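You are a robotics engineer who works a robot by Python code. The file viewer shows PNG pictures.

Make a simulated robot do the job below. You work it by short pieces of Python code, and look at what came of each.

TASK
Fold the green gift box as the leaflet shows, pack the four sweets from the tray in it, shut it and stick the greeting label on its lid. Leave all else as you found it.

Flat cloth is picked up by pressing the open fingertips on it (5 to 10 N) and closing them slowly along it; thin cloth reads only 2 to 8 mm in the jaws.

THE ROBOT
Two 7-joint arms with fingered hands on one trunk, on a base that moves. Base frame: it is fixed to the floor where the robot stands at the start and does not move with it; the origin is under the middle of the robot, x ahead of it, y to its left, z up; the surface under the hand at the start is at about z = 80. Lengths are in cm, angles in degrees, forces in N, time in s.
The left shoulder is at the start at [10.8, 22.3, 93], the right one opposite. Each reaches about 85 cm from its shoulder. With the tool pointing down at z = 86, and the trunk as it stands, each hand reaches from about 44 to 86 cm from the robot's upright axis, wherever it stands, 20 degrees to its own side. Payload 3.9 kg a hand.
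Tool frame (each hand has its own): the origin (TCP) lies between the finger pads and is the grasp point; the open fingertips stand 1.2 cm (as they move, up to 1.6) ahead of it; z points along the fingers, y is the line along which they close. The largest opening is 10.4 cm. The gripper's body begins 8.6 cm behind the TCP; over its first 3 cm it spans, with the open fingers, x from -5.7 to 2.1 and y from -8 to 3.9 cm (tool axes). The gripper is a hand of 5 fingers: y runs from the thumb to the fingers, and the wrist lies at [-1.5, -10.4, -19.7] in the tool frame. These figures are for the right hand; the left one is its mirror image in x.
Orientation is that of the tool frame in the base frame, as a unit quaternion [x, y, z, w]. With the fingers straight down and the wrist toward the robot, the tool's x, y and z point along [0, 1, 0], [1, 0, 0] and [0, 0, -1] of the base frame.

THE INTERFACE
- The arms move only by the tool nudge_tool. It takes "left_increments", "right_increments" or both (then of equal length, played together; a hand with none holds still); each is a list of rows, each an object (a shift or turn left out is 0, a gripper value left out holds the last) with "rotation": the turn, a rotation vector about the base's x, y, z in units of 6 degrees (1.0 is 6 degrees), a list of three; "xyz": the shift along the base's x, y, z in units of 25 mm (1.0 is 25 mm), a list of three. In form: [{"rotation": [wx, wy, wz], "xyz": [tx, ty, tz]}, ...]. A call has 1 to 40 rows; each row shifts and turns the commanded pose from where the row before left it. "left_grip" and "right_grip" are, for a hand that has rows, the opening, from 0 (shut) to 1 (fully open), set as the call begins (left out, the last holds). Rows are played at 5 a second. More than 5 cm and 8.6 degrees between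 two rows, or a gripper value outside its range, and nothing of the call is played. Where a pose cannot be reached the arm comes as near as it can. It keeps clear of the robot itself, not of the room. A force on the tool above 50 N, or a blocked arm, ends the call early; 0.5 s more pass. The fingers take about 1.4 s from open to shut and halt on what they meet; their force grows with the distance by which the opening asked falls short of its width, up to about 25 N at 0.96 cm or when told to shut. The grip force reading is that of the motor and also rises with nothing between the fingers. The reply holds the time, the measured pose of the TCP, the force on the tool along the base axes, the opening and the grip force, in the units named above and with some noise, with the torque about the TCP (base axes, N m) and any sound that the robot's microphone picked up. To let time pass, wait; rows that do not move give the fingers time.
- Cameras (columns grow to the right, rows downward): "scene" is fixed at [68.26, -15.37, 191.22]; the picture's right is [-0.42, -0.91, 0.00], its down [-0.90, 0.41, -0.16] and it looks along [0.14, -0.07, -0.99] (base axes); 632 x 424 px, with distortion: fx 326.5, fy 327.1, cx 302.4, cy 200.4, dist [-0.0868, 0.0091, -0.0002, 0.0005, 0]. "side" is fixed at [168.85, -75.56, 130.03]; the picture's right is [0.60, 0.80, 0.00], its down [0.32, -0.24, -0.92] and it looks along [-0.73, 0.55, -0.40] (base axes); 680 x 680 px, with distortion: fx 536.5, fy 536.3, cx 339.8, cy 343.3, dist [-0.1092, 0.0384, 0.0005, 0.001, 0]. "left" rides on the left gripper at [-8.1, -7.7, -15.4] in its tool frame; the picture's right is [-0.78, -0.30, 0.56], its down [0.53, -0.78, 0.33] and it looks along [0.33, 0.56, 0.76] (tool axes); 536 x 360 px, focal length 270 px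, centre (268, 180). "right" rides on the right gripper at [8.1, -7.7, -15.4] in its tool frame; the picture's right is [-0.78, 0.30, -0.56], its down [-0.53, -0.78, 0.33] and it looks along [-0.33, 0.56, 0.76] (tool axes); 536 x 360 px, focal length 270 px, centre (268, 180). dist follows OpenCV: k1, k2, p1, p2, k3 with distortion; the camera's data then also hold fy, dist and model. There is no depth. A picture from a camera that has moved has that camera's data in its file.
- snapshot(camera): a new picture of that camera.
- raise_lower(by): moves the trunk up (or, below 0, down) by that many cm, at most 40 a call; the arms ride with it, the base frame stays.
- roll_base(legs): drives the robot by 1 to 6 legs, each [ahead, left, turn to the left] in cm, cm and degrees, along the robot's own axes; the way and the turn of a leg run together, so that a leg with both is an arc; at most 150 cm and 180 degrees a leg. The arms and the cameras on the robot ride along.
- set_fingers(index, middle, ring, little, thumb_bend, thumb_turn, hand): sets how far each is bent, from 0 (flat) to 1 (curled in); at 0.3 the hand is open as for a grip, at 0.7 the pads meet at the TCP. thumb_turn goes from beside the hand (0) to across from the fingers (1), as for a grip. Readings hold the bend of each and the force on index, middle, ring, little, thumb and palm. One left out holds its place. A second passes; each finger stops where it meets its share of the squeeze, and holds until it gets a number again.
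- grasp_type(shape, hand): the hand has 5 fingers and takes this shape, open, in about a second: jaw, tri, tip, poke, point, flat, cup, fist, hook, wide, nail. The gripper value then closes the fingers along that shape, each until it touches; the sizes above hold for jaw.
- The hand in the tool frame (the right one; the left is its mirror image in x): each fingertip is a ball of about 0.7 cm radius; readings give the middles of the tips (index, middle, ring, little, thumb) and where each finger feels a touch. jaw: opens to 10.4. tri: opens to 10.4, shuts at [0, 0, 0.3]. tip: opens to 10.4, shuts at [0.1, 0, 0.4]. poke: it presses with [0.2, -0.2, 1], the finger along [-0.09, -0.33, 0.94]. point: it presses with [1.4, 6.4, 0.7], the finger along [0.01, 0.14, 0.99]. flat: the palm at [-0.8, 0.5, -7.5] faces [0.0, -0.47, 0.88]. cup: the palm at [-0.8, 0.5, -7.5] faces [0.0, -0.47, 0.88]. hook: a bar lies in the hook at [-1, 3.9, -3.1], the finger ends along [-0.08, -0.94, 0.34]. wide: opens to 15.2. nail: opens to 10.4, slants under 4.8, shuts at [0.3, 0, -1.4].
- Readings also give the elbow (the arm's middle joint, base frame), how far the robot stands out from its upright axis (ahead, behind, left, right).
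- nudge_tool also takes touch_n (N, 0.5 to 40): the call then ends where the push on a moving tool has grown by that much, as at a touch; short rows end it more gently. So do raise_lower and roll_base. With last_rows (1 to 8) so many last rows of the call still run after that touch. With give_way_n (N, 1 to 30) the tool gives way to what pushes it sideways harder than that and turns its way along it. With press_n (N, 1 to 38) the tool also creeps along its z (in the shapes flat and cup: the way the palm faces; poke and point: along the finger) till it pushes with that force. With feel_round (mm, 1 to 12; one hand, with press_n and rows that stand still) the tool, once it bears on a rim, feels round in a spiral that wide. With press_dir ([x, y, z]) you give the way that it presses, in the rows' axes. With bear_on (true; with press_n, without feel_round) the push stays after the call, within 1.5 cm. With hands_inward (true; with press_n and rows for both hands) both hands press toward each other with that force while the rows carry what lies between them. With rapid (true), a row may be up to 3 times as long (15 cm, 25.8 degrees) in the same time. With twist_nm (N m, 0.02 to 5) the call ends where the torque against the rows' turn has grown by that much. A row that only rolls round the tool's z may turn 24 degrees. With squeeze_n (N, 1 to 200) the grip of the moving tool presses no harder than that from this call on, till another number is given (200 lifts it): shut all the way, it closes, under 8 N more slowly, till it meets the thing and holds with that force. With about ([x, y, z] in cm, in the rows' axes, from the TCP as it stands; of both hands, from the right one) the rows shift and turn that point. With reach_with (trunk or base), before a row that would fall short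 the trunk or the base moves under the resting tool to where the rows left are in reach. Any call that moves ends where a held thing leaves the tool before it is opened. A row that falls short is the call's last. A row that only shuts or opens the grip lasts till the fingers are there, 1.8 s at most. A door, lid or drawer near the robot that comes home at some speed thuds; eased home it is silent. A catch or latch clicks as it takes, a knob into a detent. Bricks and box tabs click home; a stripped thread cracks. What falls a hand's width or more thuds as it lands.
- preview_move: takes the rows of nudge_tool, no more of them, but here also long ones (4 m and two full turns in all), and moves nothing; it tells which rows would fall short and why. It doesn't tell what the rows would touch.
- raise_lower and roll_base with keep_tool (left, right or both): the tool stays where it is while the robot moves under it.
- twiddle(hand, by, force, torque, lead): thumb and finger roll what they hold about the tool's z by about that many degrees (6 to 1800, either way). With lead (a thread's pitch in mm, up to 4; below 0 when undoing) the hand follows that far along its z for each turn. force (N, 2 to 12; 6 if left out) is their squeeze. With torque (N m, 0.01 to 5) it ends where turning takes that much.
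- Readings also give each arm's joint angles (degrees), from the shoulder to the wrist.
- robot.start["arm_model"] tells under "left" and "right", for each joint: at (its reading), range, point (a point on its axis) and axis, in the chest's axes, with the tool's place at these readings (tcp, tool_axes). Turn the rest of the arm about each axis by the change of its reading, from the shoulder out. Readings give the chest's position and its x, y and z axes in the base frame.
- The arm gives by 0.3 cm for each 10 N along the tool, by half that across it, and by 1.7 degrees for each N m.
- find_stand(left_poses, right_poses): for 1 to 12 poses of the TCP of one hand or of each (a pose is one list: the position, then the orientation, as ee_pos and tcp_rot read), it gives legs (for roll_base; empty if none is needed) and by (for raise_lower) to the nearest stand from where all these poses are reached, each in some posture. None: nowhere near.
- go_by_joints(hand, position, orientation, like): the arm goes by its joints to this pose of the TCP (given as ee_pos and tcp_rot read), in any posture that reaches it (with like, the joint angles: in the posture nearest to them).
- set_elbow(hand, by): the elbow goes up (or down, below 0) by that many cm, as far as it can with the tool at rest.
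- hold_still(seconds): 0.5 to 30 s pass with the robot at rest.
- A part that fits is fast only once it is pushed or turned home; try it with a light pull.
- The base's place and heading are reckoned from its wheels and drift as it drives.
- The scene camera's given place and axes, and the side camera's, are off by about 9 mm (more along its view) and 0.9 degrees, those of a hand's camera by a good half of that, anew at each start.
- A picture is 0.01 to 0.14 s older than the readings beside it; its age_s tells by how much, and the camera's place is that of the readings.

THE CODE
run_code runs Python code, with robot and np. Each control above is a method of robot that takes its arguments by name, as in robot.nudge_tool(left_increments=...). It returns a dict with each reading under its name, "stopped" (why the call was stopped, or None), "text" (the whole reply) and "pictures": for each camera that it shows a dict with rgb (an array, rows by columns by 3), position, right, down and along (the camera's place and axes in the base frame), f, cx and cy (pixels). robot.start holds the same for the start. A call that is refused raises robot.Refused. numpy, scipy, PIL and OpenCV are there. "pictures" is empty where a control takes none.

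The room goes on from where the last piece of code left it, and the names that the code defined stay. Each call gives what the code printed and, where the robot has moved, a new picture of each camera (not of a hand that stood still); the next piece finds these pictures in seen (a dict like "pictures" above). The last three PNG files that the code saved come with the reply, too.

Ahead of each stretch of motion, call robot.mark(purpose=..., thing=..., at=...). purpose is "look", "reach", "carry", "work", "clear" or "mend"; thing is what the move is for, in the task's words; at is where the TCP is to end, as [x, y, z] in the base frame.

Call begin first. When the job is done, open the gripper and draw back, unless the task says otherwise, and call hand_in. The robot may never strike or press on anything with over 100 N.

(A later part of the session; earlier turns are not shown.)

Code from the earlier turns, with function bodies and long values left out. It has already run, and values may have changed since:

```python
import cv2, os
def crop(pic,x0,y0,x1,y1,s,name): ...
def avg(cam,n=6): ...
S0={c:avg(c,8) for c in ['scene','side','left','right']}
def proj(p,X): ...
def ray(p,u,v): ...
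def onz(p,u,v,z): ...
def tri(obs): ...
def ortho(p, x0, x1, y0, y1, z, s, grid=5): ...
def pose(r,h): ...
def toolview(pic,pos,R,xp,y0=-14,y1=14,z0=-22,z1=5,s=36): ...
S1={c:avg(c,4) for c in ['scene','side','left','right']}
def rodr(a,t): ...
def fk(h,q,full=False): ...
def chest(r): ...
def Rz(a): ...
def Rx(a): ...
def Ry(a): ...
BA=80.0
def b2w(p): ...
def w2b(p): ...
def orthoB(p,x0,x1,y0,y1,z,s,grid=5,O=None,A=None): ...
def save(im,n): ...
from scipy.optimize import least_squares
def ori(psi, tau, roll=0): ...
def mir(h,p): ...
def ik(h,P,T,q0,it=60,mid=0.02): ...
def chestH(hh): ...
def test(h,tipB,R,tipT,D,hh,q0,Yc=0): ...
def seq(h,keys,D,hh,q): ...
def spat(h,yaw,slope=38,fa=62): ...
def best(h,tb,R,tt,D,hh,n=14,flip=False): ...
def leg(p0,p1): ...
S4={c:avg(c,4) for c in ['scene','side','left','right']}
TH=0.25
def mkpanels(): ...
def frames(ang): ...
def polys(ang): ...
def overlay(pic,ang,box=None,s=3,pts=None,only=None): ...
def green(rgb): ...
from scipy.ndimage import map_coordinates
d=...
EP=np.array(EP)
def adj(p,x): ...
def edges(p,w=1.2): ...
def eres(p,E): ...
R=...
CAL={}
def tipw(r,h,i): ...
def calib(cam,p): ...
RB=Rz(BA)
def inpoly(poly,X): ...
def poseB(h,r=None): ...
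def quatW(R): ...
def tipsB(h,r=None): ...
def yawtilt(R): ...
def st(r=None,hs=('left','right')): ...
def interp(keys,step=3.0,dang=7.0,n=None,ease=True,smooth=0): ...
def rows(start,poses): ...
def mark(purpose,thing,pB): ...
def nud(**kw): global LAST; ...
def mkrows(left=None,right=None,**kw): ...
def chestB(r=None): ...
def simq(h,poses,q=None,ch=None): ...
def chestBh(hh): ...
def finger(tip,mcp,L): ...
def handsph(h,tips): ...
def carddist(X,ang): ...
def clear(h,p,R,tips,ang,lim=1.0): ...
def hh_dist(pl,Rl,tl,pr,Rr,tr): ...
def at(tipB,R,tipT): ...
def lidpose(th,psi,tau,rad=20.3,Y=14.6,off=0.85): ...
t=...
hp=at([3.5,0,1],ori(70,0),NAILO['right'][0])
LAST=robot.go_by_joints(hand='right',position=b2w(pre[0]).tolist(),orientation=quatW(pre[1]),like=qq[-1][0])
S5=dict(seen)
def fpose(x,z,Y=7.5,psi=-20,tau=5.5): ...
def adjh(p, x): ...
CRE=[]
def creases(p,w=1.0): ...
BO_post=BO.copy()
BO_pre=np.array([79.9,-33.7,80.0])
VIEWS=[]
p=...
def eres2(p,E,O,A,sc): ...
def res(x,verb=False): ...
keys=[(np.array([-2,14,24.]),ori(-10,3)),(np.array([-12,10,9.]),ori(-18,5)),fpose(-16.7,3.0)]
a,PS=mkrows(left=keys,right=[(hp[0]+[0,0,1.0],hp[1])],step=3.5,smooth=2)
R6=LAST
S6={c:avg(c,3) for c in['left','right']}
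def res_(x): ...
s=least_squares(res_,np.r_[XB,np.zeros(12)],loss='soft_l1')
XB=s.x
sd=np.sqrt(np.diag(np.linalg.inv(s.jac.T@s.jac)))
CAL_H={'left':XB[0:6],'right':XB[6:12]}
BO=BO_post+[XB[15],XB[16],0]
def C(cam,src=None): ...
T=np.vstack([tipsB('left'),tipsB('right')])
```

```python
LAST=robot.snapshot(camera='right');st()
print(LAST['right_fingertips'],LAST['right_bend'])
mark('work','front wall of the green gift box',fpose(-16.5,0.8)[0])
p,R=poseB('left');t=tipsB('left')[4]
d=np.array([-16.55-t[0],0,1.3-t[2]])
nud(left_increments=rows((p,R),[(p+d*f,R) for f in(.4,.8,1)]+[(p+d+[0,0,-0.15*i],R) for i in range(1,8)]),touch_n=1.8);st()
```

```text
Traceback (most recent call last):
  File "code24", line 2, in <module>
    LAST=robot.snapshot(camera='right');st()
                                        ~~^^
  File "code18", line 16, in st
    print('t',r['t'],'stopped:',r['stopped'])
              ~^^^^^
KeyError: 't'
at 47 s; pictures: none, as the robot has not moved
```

```python
print(LAST.keys());LAST=R6
mark('work','front wall of the green gift box',fpose(-16.5,0.8)[0])
p,R=poseB('left');t=tipsB('left')[4]
d=np.array([-16.55-t[0],0,1.4-t[2]])
nud(left_increments=rows((p,R),[(p+d*f,R) for f in(.4,.8,1)]+[(p+d+[0,0,-0.15*i],R) for i in range(1,8)]),touch_n=1.8);st()
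print(LAST['right_fingertips'],LAST['right_bend'])
```

```text
dict_keys(['stopped', 'text', 'taken', 'pictures'])
t 49.9 stopped: stopped in row 9 (left hand): the force on the tool changed by as much as was asked; the commanded pose now lies on the row's line, as far along as the tool got
  left tcp [-13.85   6.44  -0.16] ori [-20.2, 5.7, -0.0] F [ 0.3 -0.  -0.1] w 4.05 ff [0.1, 0.0, 0.1, 0.0, 0.0, 0.1] idx [-11.51   5.45   1.45] th [-16.64   7.38   1.01] q [42, 40, -77, 131, 8, -79, 66]
  right tcp [ 1.61 -5.16  1.23] ori [70.0, 0.7, -0.6] F [1.3 1.6 8.5] w 8.68 ff [6.5, 0.1, 0.0, 0.0, 2.6, 0.0] idx [ 3.34 -0.44  0.92] th [ -0.61 -10.4    0.95] q [59, 29, -66, 83, 77, -58, -29]
  * ['right_still pressing with: 8', 'right_touch: [[0.36, 5.5, 0.94], -, -, -, [0.38, -5.99, 0.85]]', "left joints allow a turn about the tool's z of: [260.0, -70.0]", "stopped in row 9 (left hand): the force on the tool changed by as much as was asked; the commanded pose now lies on the row's line, as far along as the tool got"]
[[-0.01, 5.02, 0.37], [-0.92, -0.45, -4.74], [-2.48, -0.72, -5.55], [-3.58, -0.88, -6.14], [0.29, -5.68, 0.2]] [0.36, 0.93, 0.95, 0.96, 0.38, 0.97]
at 50 s; pictures: scene, left, side
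```

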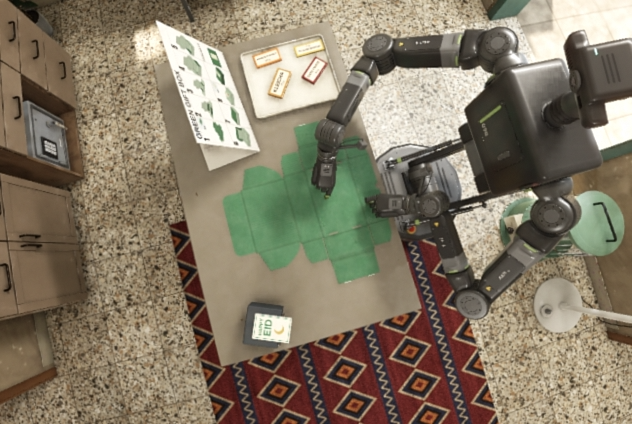

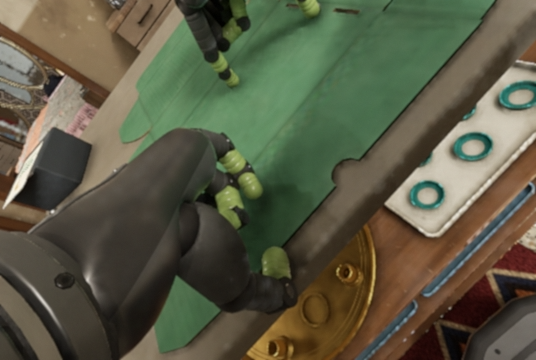

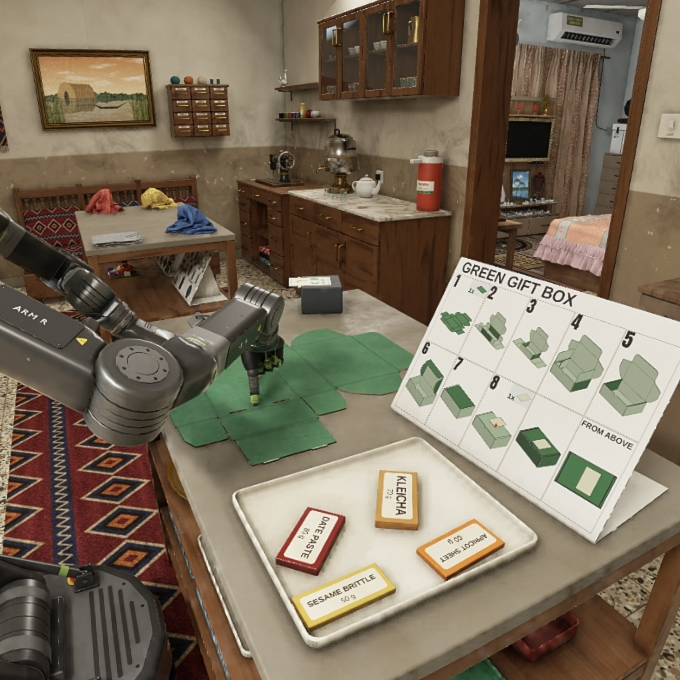

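```python
def sh(v,rot=None):
    d={'xyz':(RB@np.array(v,float)/2.5).tolist()}
    if rot is not None: d['rotation']=(RB@np.array(rot,float)/6).tolist()
    return d
nud(left_increments=[{}]*4,press_n=2.5,press_dir=[0,0,-1]);st(hs=['left'])
nud(left_increments=[sh([0.15,0,0])]*6+[{}]*2,press_n=2.5,press_dir=[0,0,-1]);st()
print(LAST['left_fingertips'])
crop(LAST['pictures']['left'],200,140,380,330,6,'a.png')
```

```text
t 53.3 stopped: None
  left tcp [-13.74   6.52  -0.46] ori [-20.2, 5.7, -0.0] F [1.4 0.2 1. ] w 4.05 ff [0.0, 0.0, 0.0, 0.0, 0.4, 0.1] idx [-11.39   5.53   1.15] th [-16.52   7.46   0.71] q [41, 40, -77, 130, 7, -79, 66]
  * ['left_mean force: [-0.08, 0.04, 0.06]', 'left_touch: [-, -, -, -, [0.21, -3.0, -0.73]]', 'right_mean force: [-0.82, 1.12, 9.03]', 'right_still pressing with: 8', 'right_touch: [[0.26, 5.37, 1.0], -, -, -, [0.15, -5.99, 0.86]]', "left joints allow a turn about the tool's z of: [260.0, -70.0]"]
t 55.8 stopped: None
  left tcp [-13.22   6.45  -0.4 ] ori [-20.1, 5.5, -0.1] F [-4.2  1.   0.6] w 4.1 ff [0.0, 0.0, 0.0, 0.1, 5.9, 0.1] idx [-10.86   5.47   1.2 ] th [-16.03   7.27   0.82] q [42, 40, -77, 129, 9, -78, 66]
  right tcp [ 1.61 -5.34  1.31] ori [69.8, 0.7, -0.6] F [1.6 0.1 8.8] w 8.59 ff [9.4, 0.1, 0.0, 0.0, 2.0, 0.1] idx [ 3.37 -0.54  0.93] th [ -0.62 -10.5    1.12] q [59, 29, -66, 83, 77, -58, -29]
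  * ['left_mean force: [-2.23, -4.59, 2.3]', 'left_touch: [-, -, -, -, [0.09, -2.37, -0.75]]', 'right_mean force: [0.4, 1.2, 8.35]', 'right_still pressing with: 8', 'right_touch: [[0.28, 5.61, 1.04], -, -, -, [0.29, -6.07, 0.92]]', "left joints allow a turn about the tool's z of: [260.0, -70.0]"]
[[-0.12, 2.69, -1.35], [0.91, -0.46, -4.7], [2.49, -0.7, -5.55], [3.66, -0.9, -6.12], [-0.2, -2.79, -1.49]]
Traceback (most recent call last):
  File "code26", line 9, in <module>
    crop(LAST['pictures']['left'],200,140,380,330,6,'a.png')
         ~~~~~~~~~~~~~~~~^^^^^^^^
KeyError: 'left'
at 56 s; pictures: scene, left, side
```

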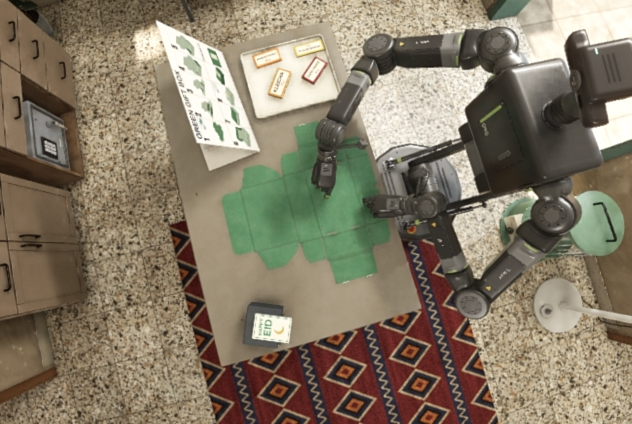

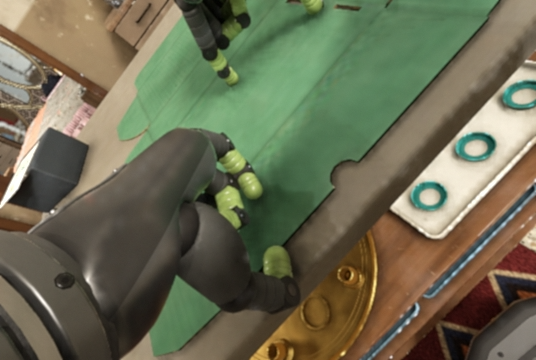

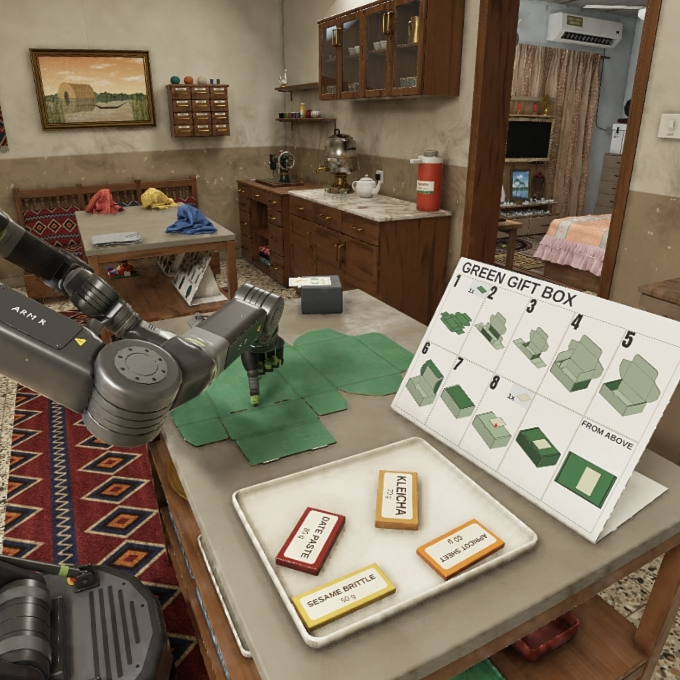

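```python
def arcrows(r,a0,a1,n,ux,uz=(0,0,1)):
    # ux: horizontal unit vector from the hinge to the edge at angle 0
    A=np.radians(np.linspace(a0,a1,n+1));P=r*(np.cos(A)[:,None]*np.array(ux)+np.sin(A)[:,None]*np.array(uz));return [sh(d) for d in np.diff(P,axis=0)]
mark('work','front wall of the green gift box',poseB('left')[0]+[1.4,0,4.4])
nud(left_increments=arcrows(7.7,0,35,7,(-1,0,0))+[{}]*2);st()
```

```text
t 59.9 stopped: None
  left tcp [-11.66   6.31   3.6 ] ori [-19.9, 5.5, -0.1] F [ 0.5 -0.2 -0.3] w 4.07 ff [0.1, 0.1, 0.0, 0.1, 0.1, 0.0] idx [-9.3   5.33  5.2 ] th [-14.4    7.03   4.86] q [46, 39, -73, 131, 15, -82, 64]
  right tcp [ 1.78 -5.38  1.19] ori [69.8, 0.9, -0.4] F [1.4 0.1 7.4] w 8.64 ff [7.1, 0.0, 0.0, 0.1, 0.3, 0.0] idx [ 3.4  -0.66  0.74] th [ -0.4  -10.6    1.03] q [59, 29, -66, 83, 77, -58, -29]
  * ['left_mean force: [0.08, 0.43, 0.12]', 'right_mean force: [0.01, 1.24, 7.51]', 'right_still pressing with: 8', 'right_touch: [[0.33, 5.47, 1.03], -, -, -, -]', "left joints allow a turn about the tool's z of: [250.0, -40.0]"]
at 60 s; pictures: scene, left, side
```

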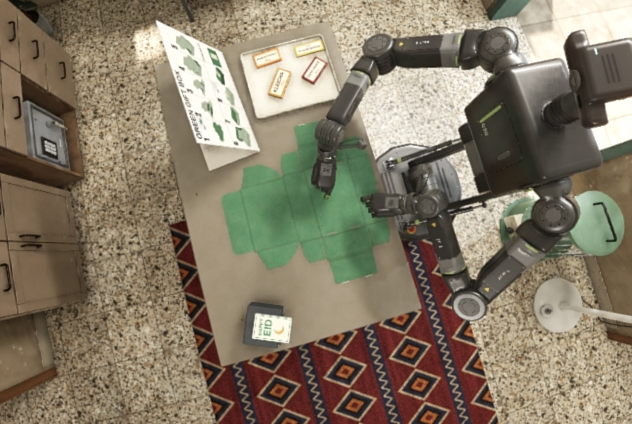

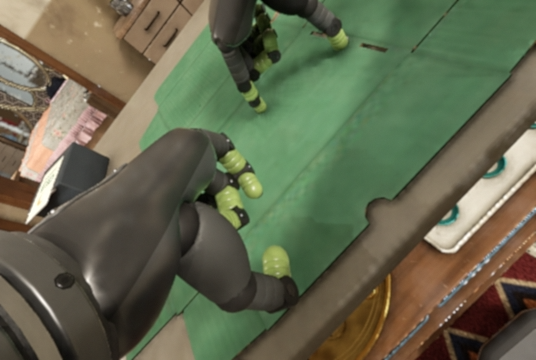

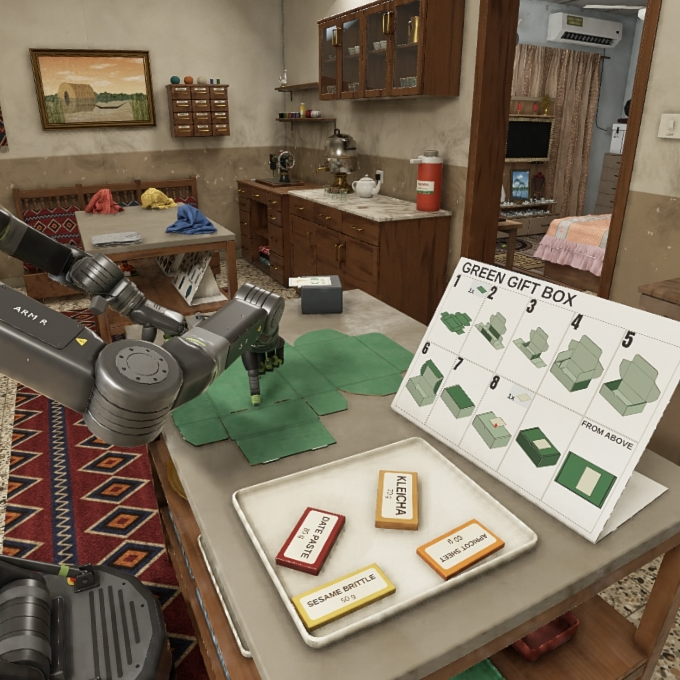

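```python
def fitflat(pics,it=3):
    global BO,BA
    O0,A0=BO.copy(),BA
    for k in range(it):
        D=[(p,edges(p,1.5 if k==0 else 1.0)+creases(p)) for p in pics]
        f=lambda x:np.concatenate([eres2(p,E,BO+[x[0],x[1],0],BA+x[2],1.004) for p,E in D if E])
        s=least_squares(f,np.zeros(3),loss='soft_l1');BO=BO+[s.x[0],s.x[1],0];BA=BA+s.x[2]
    O1,A1=BO.copy(),BA;BO,BA=O0,A0
    d=w2b(O1);print([len(E) for p,E in D],np.round(d,2),round(A1-A0,2));return dict(dx=d[0],dy=d[1],yaw=A1-A0)
S7={c:avg(c,3) for c in['left','right','side','scene']}
for c in S7: ANG=fitflat([C(c,S7)])
ANG=fitflat([C(c,S7) for c in S7])
save(overlay(C('left',S7),ANG,s=2.5),'a.png')
save(overlay(C('right',S7),ANG,s=2.5),'b.png')
save(overlay(C('side',S7),ANG,(130,310,430,480),4),'c.png')
```

```text
[61] [ 0.13 -0.02  0.  ] -0.87
[54] [ 0.31 -0.06  0.  ] -0.91
[145] [0.31 0.03 0.  ] -0.83
[217] [ 0.27 -0.09  0.  ] -0.92
[63, 52, 146, 216] [ 0.25 -0.04  0.  ] -0.93
at 68 s; pictures: a.png, b.png, c.png
```

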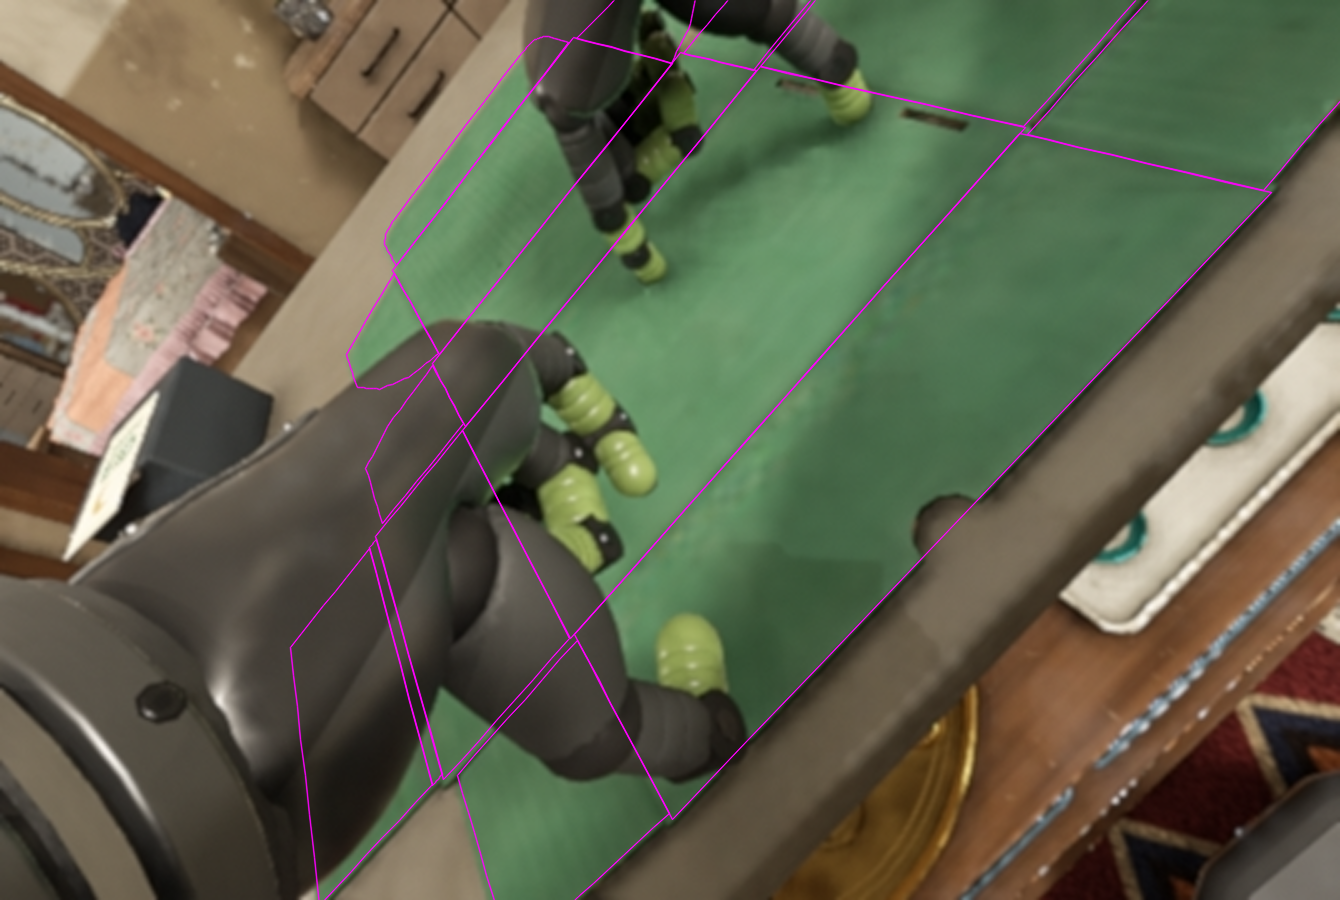

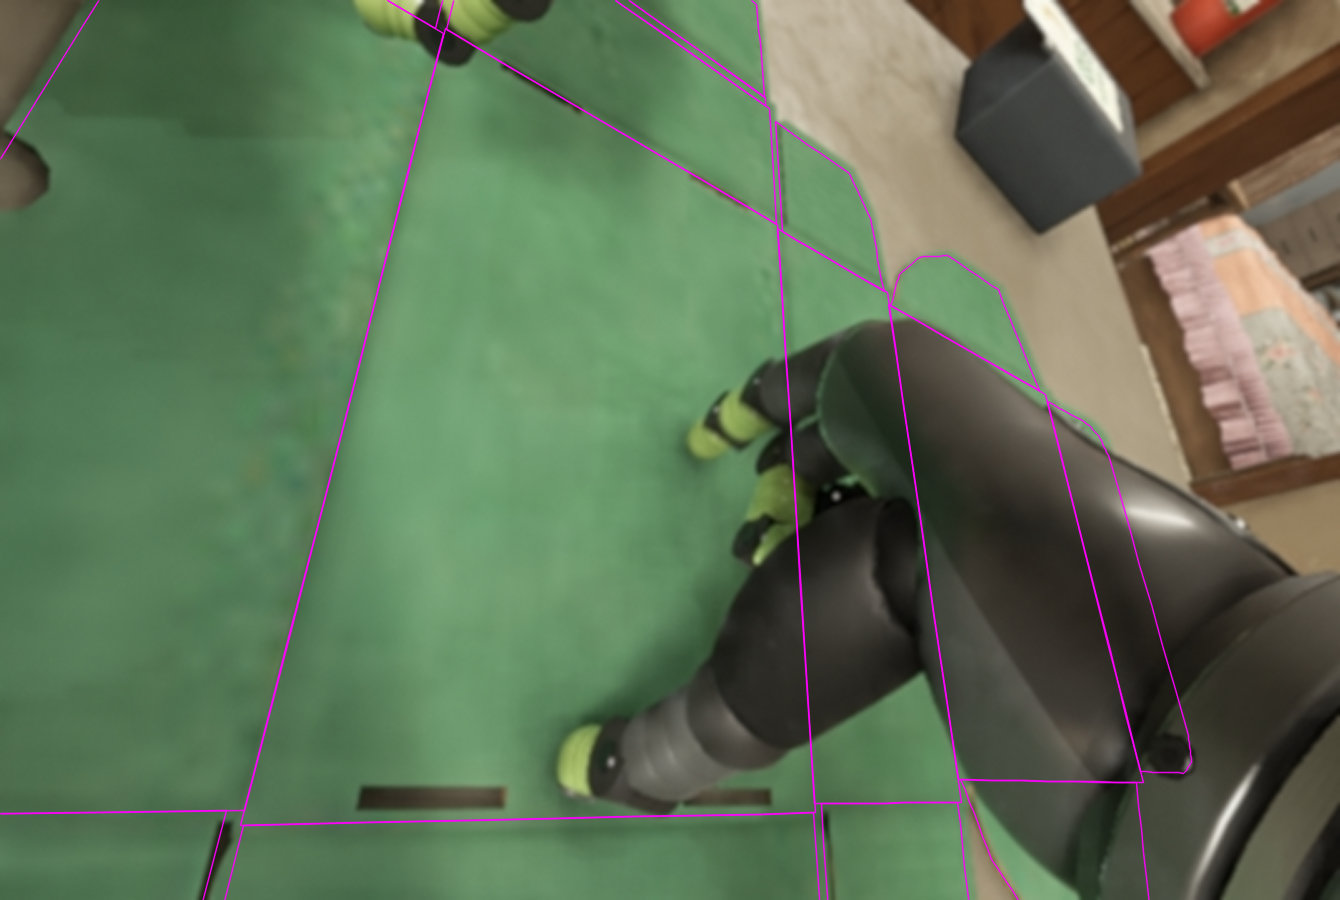

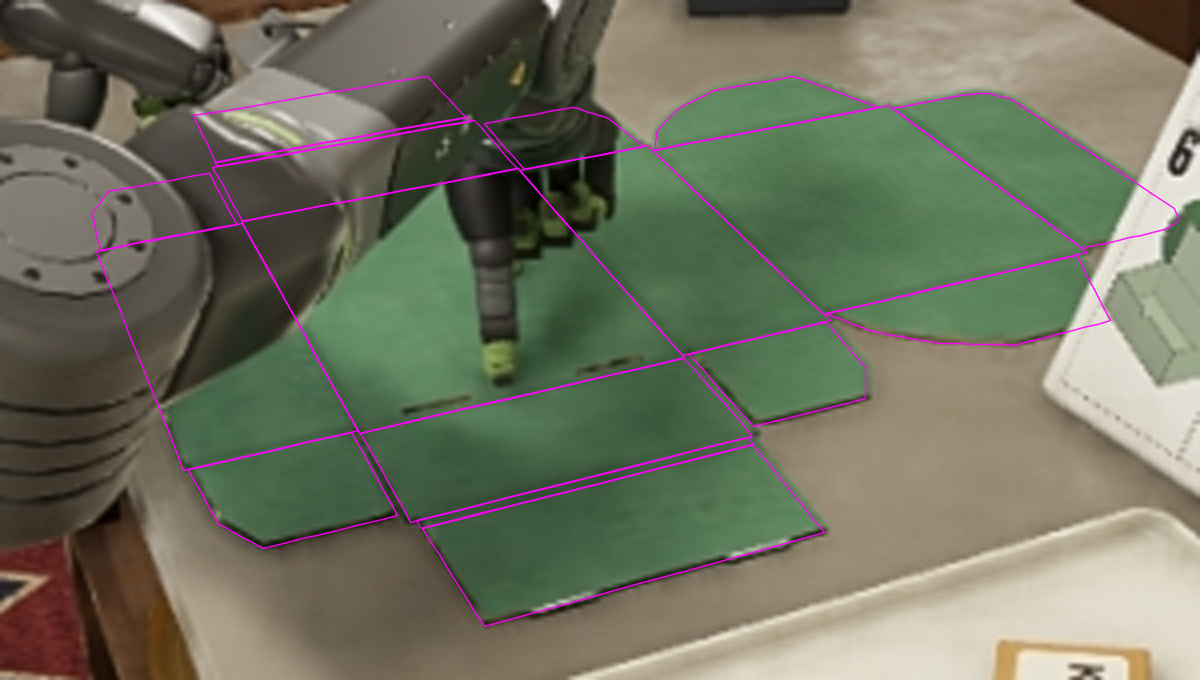

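```python
mark('mend','front wall of the green gift box',[-13.5,5,0])
LAST=robot.set_fingers(hand='left',index=0.92)
print(LAST['left_fingertips'])
TL=np.array(LAST['left_fingertips']);TH4=TL[4]
k=[fpose(-15.9,3.0,6,-14,-2),fpose(-16.3,1.15,5.5,-10,-9)]
print(clear('left',*fpose(-16.3,0.8,5.5,-10,-9),TL,ANG,1.5))
a,PS=mkrows(left=k,step=1.5,dang=4);nud(**a)
nud(left_increments=[{}]*6,press_n=3,press_dir=[0,0,-1]);st()
```

```text
[[-0.61, -0.34, -3.22], [0.91, -0.46, -4.7], [2.49, -0.7, -5.55], [3.66, -0.9, -6.12], [-0.26, -2.69, -1.52]]
['idx1/front 0.7', 'idx2/front -0.0', 'idx3/front 0.1', 'mid1/front 0.6', 'mid2/front 0.7', 'mid3/front 1.0', 'ring1/front 1.0', 'ring2/front 1.1', 'th3/front 0.5', 'idx1/table 1.0', 'idx2/table 0.2', 'idx3/table 0.3', 'mid1/table 0.9', 'mid2/table 1.0', 'mid3/table 1.3', 'ring1/table 1.2', 'ring2/table 1.3', 'th2/table 0.5', 'th3/table 0.1']
t 74.4 stopped: None
  left tcp [-13.82   4.89  -1.26] ori [-10.0, -9.1, 0.3] F [-0.2  0.3  4.2] w 1.53 ff [0.1, 0.1, 0.0, 0.1, 3.4, 0.1] idx [-14.69   4.69   3.22] th [-16.26   5.3    0.73] q [44, 30, -73, 122, 23, -93, 69]
  right tcp [ 1.76 -5.48  1.23] ori [69.9, 0.9, -0.4] F [0.3 0.4 7. ] w 8.57 ff [6.1, 0.0, 0.0, 0.0, 1.1, 0.1] idx [ 3.34 -0.66  0.94] th [ -0.3  -10.66   1.04] q [59, 29, -66, 83, 77, -58, -29]
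  * ['left_mean force: [0.0, 0.15, 1.83]', 'left_touch: [-, -, -, -, [0.22, -2.16, -0.83]]', 'right_mean force: [-0.51, 0.89, 7.69]', 'right_still pressing with: 8', 'right_touch: [[0.21, 5.54, 1.03], -, -, -, [0.33, -5.99, 0.89]]', "left joints allow a turn about the tool's z of: [240.0, -30.0]"]
at 75 s; pictures: scene, left, side
```

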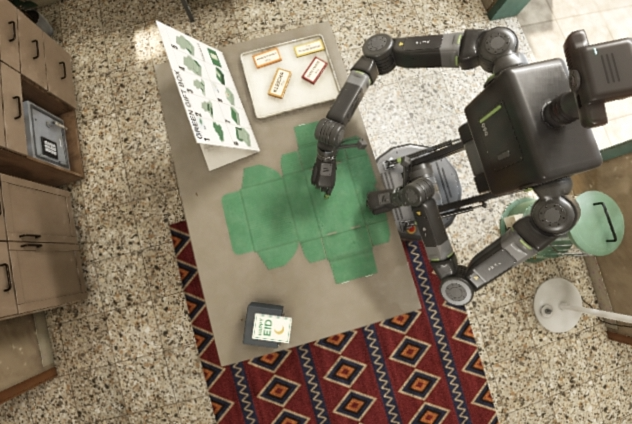

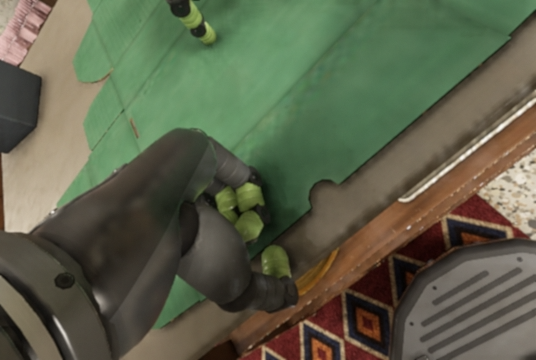

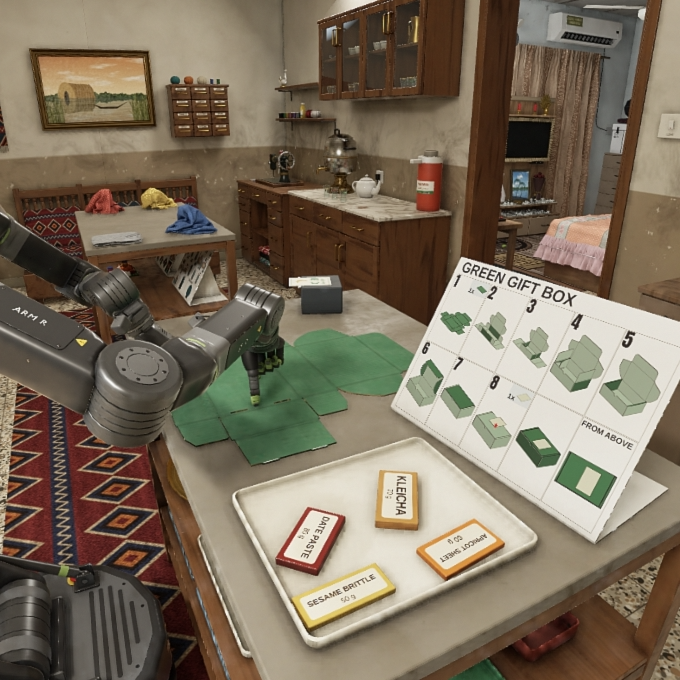

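```python
mark('work','front wall of the green gift box',poseB('left')[0]+[1.2,0,2])
r1=nud(left_increments=[sh([0.2,0,0])]*5,press_n=2.5,press_dir=[0,0,-1])
r2=nud(left_increments=[sh([0.01+0.012*i,0,0.25]) for i in range(8)],press_n=3.5,press_dir=(RB@[1,0,0]).tolist())
st(r1,hs=['left']);st(r2)
```

```text
t 77.3 stopped: None
  left tcp [-13.1    5.11  -0.98] ori [-10.1, -9.2, 0.4] F [-4.5  1.3  2.3] w 1.63 ff [0.1, 0.0, 0.0, 0.1, 6.8, 0.0] idx [-13.97   4.9    3.5 ] th [-15.76   5.35   1.  ] q [45, 30, -72, 121, 24, -92, 68]
  * ['left_touch: [-, -, -, -, [-0.03, -2.29, -0.8]]', 'right_still pressing with: 8', 'right_touch: [[0.34, 5.53, 1.07], -, -, -, [0.3, -6.12, 0.88]]', "left joints allow a turn about the tool's z of: [240.0, -30.0]"]
t 79.8 stopped: None
  left tcp [-12.87   5.09   0.75] ori [-10.0, -9.1, 0.4] F [-3.8  0.2 -3. ] w 1.75 ff [0.0, 0.0, 0.1, 0.0, 5.7, 0.1] idx [-13.73   4.88   5.22] th [-15.52   5.31   2.6 ] q [46, 29, -70, 122, 26, -95, 68]
  right tcp [ 1.8  -5.46  1.25] ori [69.7, 0.8, -0.5] F [1.8 0.6 9.2] w 8.47 ff [6.4, 0.1, 0.0, 0.1, 2.4, 0.0] idx [ 3.44 -0.72  0.94] th [ -0.28 -10.64   1.06] q [59, 29, -66, 83, 77, -58, -29]
  * ['left_touch: [-, -, -, -, [-0.1, -2.39, -0.75]]', 'right_still pressing with: 8', 'right_touch: [[0.28, 5.5, 1.07], -, -, -, [0.44, -6.14, 0.84]]', "left joints allow a turn about the tool's z of: [240.0, -90.0]"]
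at 80 s; pictures: scene, left, side
```

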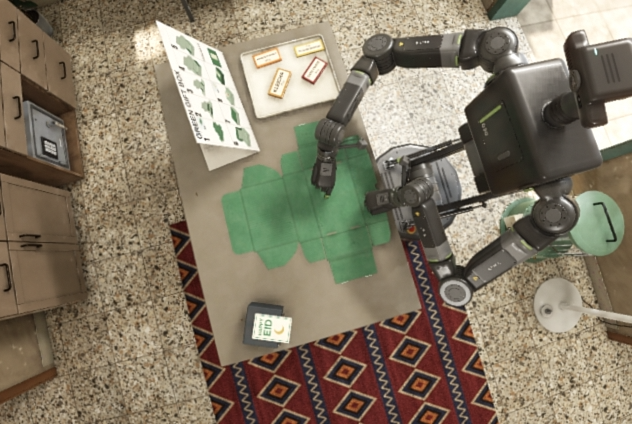

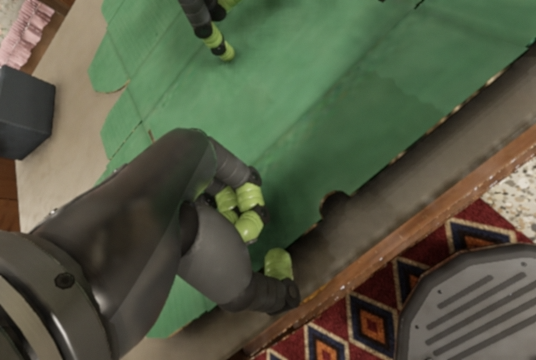

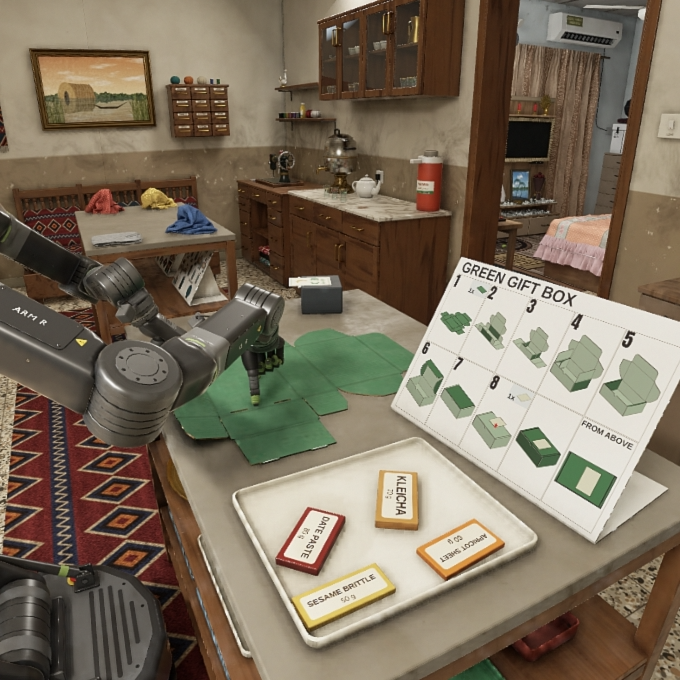

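```python
S8={c:avg(c,2) for c in['left','right','side']}
ANG['front']=13
save(overlay(C('left',S8),ANG,s=2.5),'a.png')
save(overlay(C('right',S8),ANG,s=2.5),'b.png')
save(overlay(C('side',S8),ANG,(130,340,360,480),5),'c.png')
print(LAST['left_fingertips'])
```

```text
[[-0.33, -1.52, -4.29], [0.91, -0.46, -4.7], [2.49, -0.7, -5.55], [3.66, -0.9, -6.12], [-0.24, -2.91, -1.41]]
at 85 s; pictures: a.png, b.png, c.png
```

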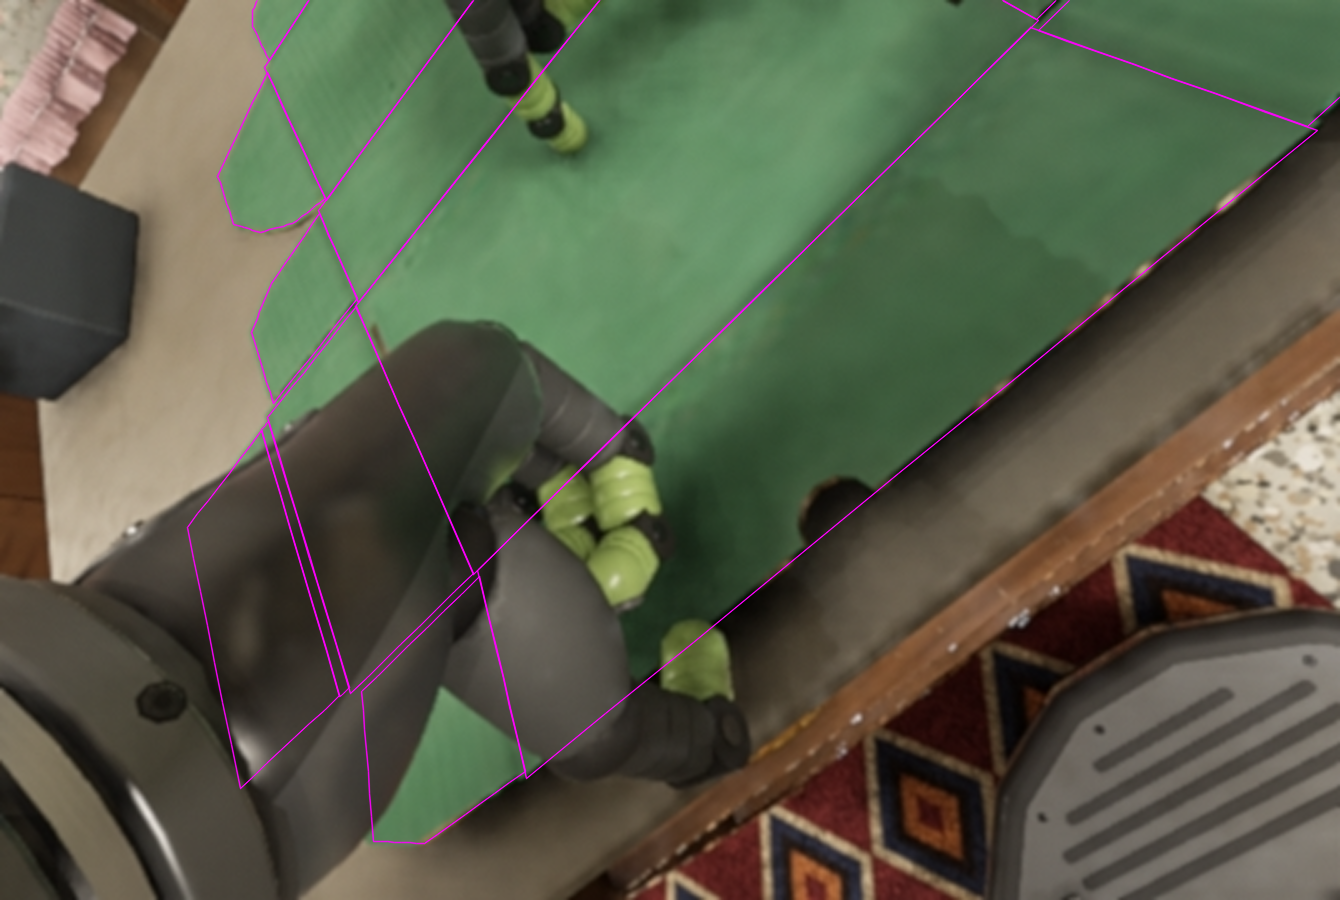

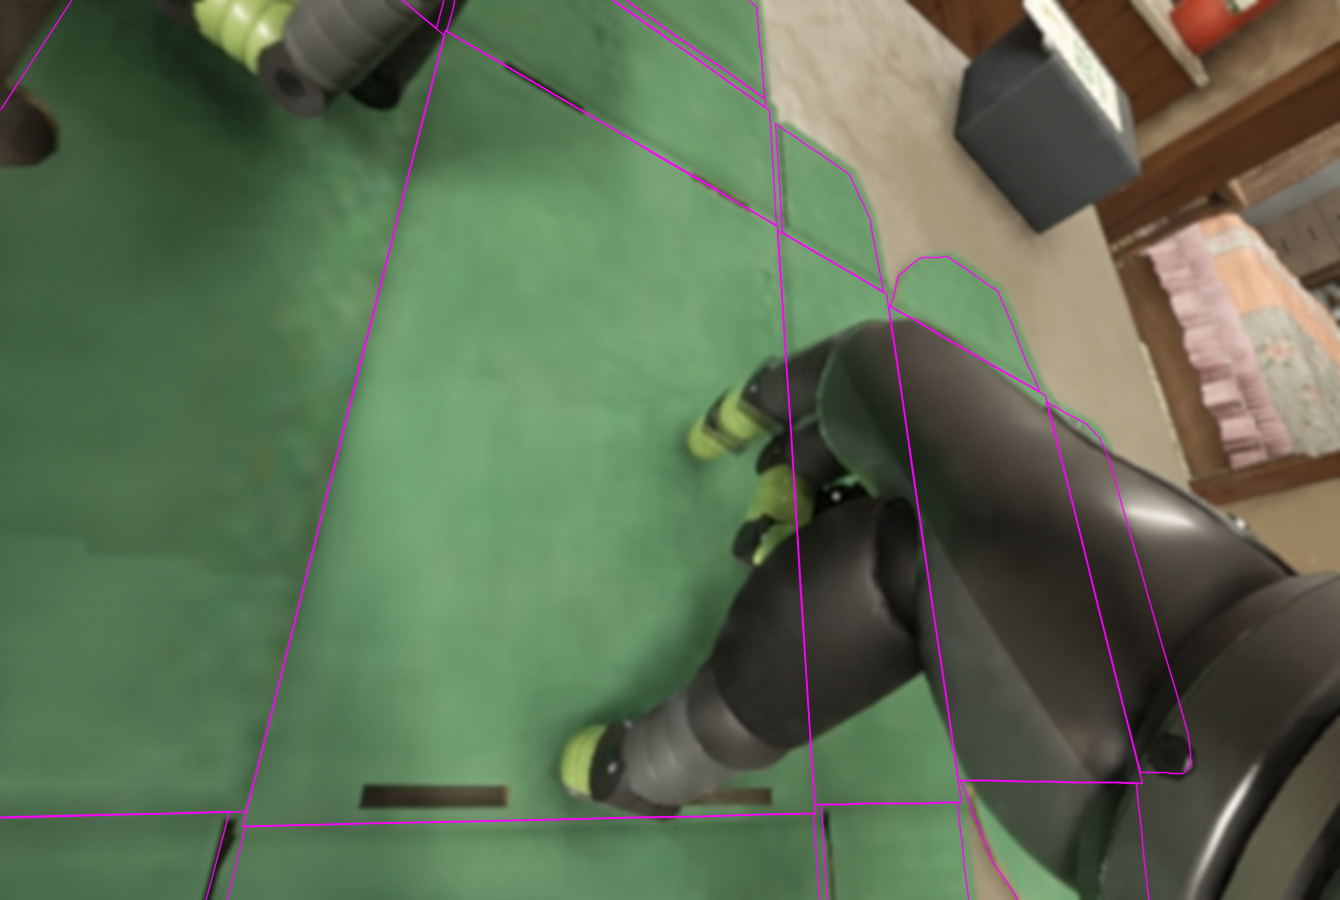

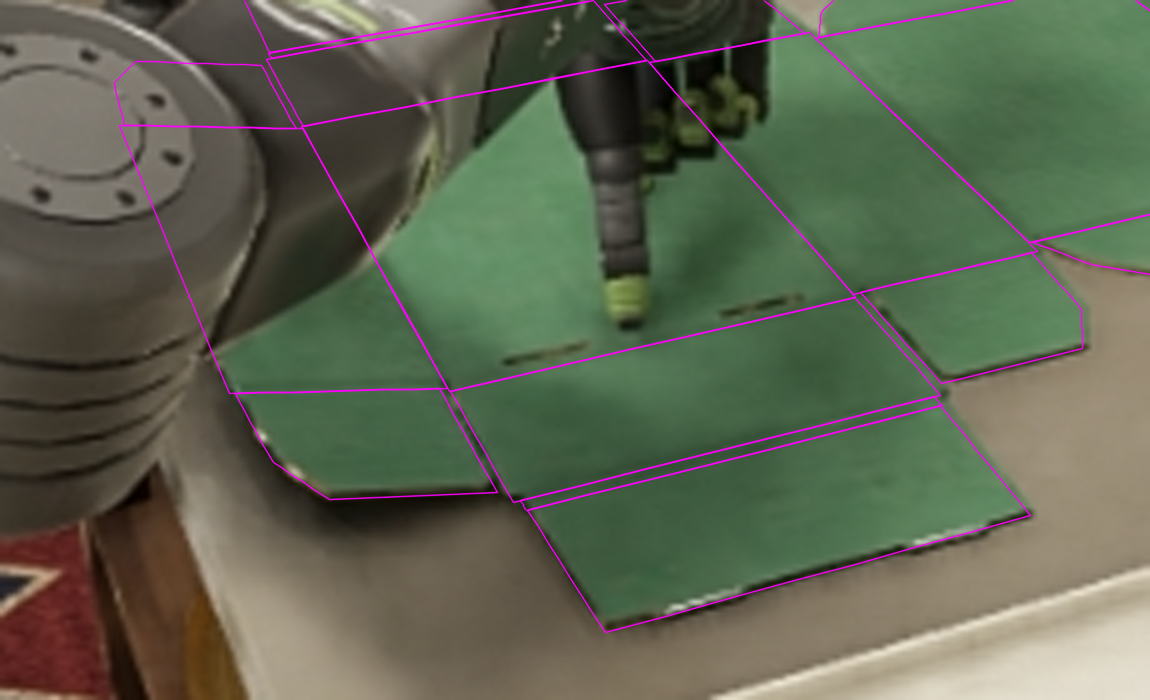

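```python
def strut(h,a0,a1,ux,r=7.7,n=None,N=3.5,tail=0):
    m=np.radians((a0+a1)/2);d=-(np.cos(m)*np.array(ux)+np.sin(m)*np.array([0,0,1.]))
    n=n or int(np.ceil(abs(a1-a0)/4))
    return nud(**{h+'_increments':arcrows(r,a0,a1,n,ux)+[{}]*tail},press_n=N,press_dir=(RB@d).tolist())
def rep(h='left',i=4,hx=-7.45):
    t=tipsB(h)[i];F=RB.T@np.array(LAST[h+'_force']);print('tip',np.round(t,2),'rad',round(np.hypot(t[0]-hx,t[2]-.12),2),'ang',round(np.degrees(np.arctan2(t[2]-.12,-(t[0]-hx))),1),'F',np.round(F,1),'ff',LAST[h+'_finger forces'][i],LAST.get(h+'_touch'),LAST['stopped'])
mark('work','front wall of the green gift box',[-7,5,7])
strut('left',13,35,(-1,0,0),N=4);rep()
if LAST['left_finger forces'][4]>1.5:
    strut('left',35,60,(-1,0,0),N=4,tail=2);rep()
st()
```

```text
tip [-14.13   5.45   5.19] rad 8.38 ang 37.2 F [-2.7  0.8 -3.8] ff 6.0 [None, None, None, None, [0.13, -2.36, -0.55]] None
tip [-11.29   5.62   7.21] rad 8.06 ang 61.6 F [-3.7  1.2 -2.8] ff 5.3 [None, None, None, None, [0.24, -2.43, -0.69]] None
t 89.8 stopped: None
  left tcp [-8.71  5.23  5.33] ori [-10.0, -9.1, 0.4] F [-3.7  1.2 -2.8] w 1.77 ff [0.0, 0.0, 0.0, 0.0, 5.3, 0.1] idx [-9.57  5.02  9.8 ] th [-11.29   5.62   7.21] q [53, 28, -65, 119, 33, -98, 63]
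  right tcp [ 1.74 -5.47  1.41] ori [69.8, 0.5, -0.4] F [2.1 0.3 6.1] w 8.47 ff [5.1, 0.1, 0.0, 0.0, 1.9, 0.0] idx [ 3.46 -0.54  1.03] th [ -0.46 -10.6    1.32] q [59, 29, -66, 83, 77, -58, -29]
  * ['left_mean force: [-2.69, -3.32, -1.53]', 'left_touch: [-, -, -, -, [0.24, -2.43, -0.69]]', 'right_mean force: [1.08, 1.97, 6.83]', 'right_still pressing with: 8', 'right_touch: [[0.32, 5.54, 1.05], -, -, -, [0.57, -6.1, 0.75]]', "left joints allow a turn about the tool's z of: [230.0, -100.0]"]
at 90 s; pictures: scene, left, side
```

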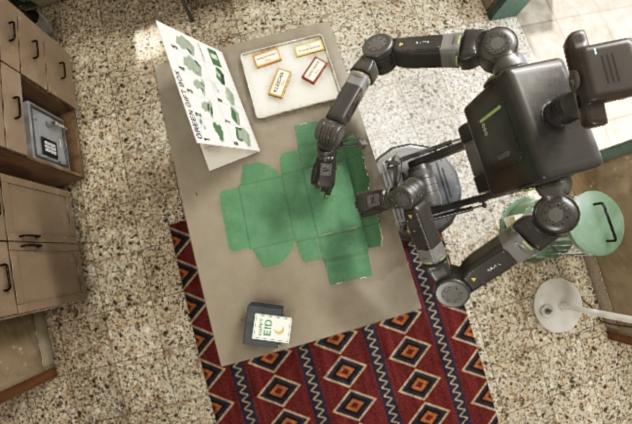

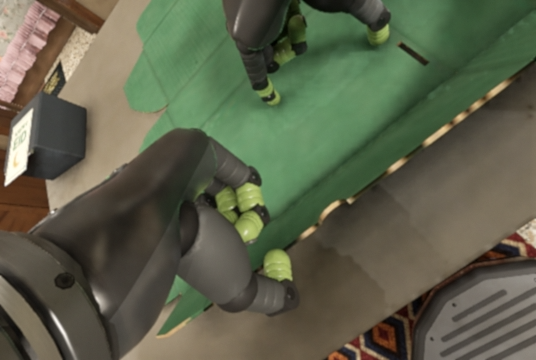

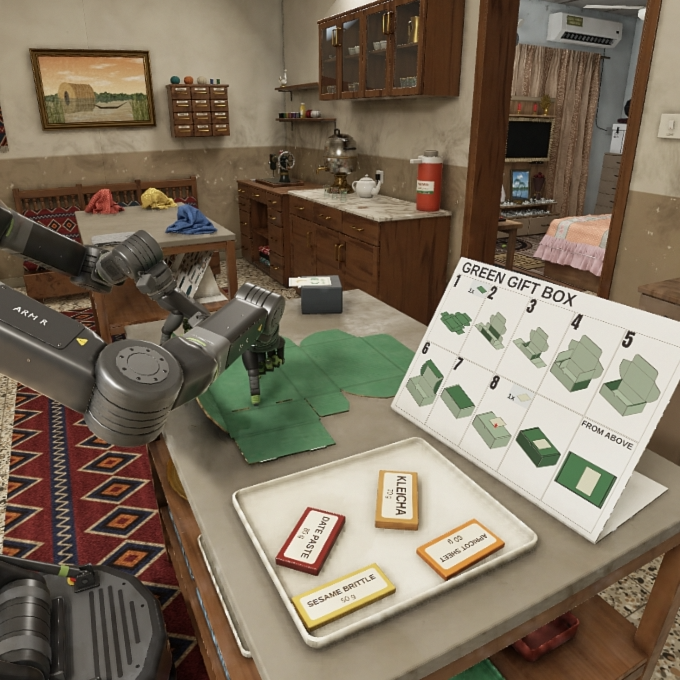

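```python
S9={c:avg(c,2) for c in['left','right','side','scene']}
EP0=EP.copy();CRE0=list(CRE)
EP=EP0[EP0[:,0]>-7.7];CRE=[c for c in CRE0 if c[0]>-7.7]
def fitflat(pics,ang,it=3,w0=2.0):
    global BO,BA
    O0,A0=BO.copy(),BA;BO=b2w([ang.get('dx',0),ang.get('dy',0),0]);BA=BA+ang.get('yaw',0)
    for k in range(it):
        D=[(p,edges(p,w0 if k==0 else 1.0)+(creases(p) if k else [])) for p in pics]
        f=lambda x:np.concatenate([eres2(p,E,BO+[x[0],x[1],0],BA+x[2],1.004) for p,E in D if E])
        s=least_squares(f,np.zeros(3),loss='soft_l1');BO=BO+[s.x[0],s.x[1],0];BA=BA+s.x[2]
    O1,A1=BO.copy(),BA;BO,BA=O0,A0
    d=w2b(O1);print([len(E) for p,E in D],np.round(d,2),round(A1-A0,2));ang.update(dx=round(d[0],2),dy=round(d[1],2),yaw=round(A1-A0,2))
fitflat([C(c,S9) for c in S9],ANG)
ANG['front']=57
save(overlay(C('left',S9),ANG,s=2.5),'a.png')
save(overlay(C('right',S9),ANG,s=2.5),'b.png')
save(overlay(C('side',S9),ANG,(130,340,360,480),5),'c.png')
```

```text
[46, 36, 113, 174] [ 1.04 -0.18  0.  ] -3.16
at 96 s; pictures: a.png, b.png, c.png
```

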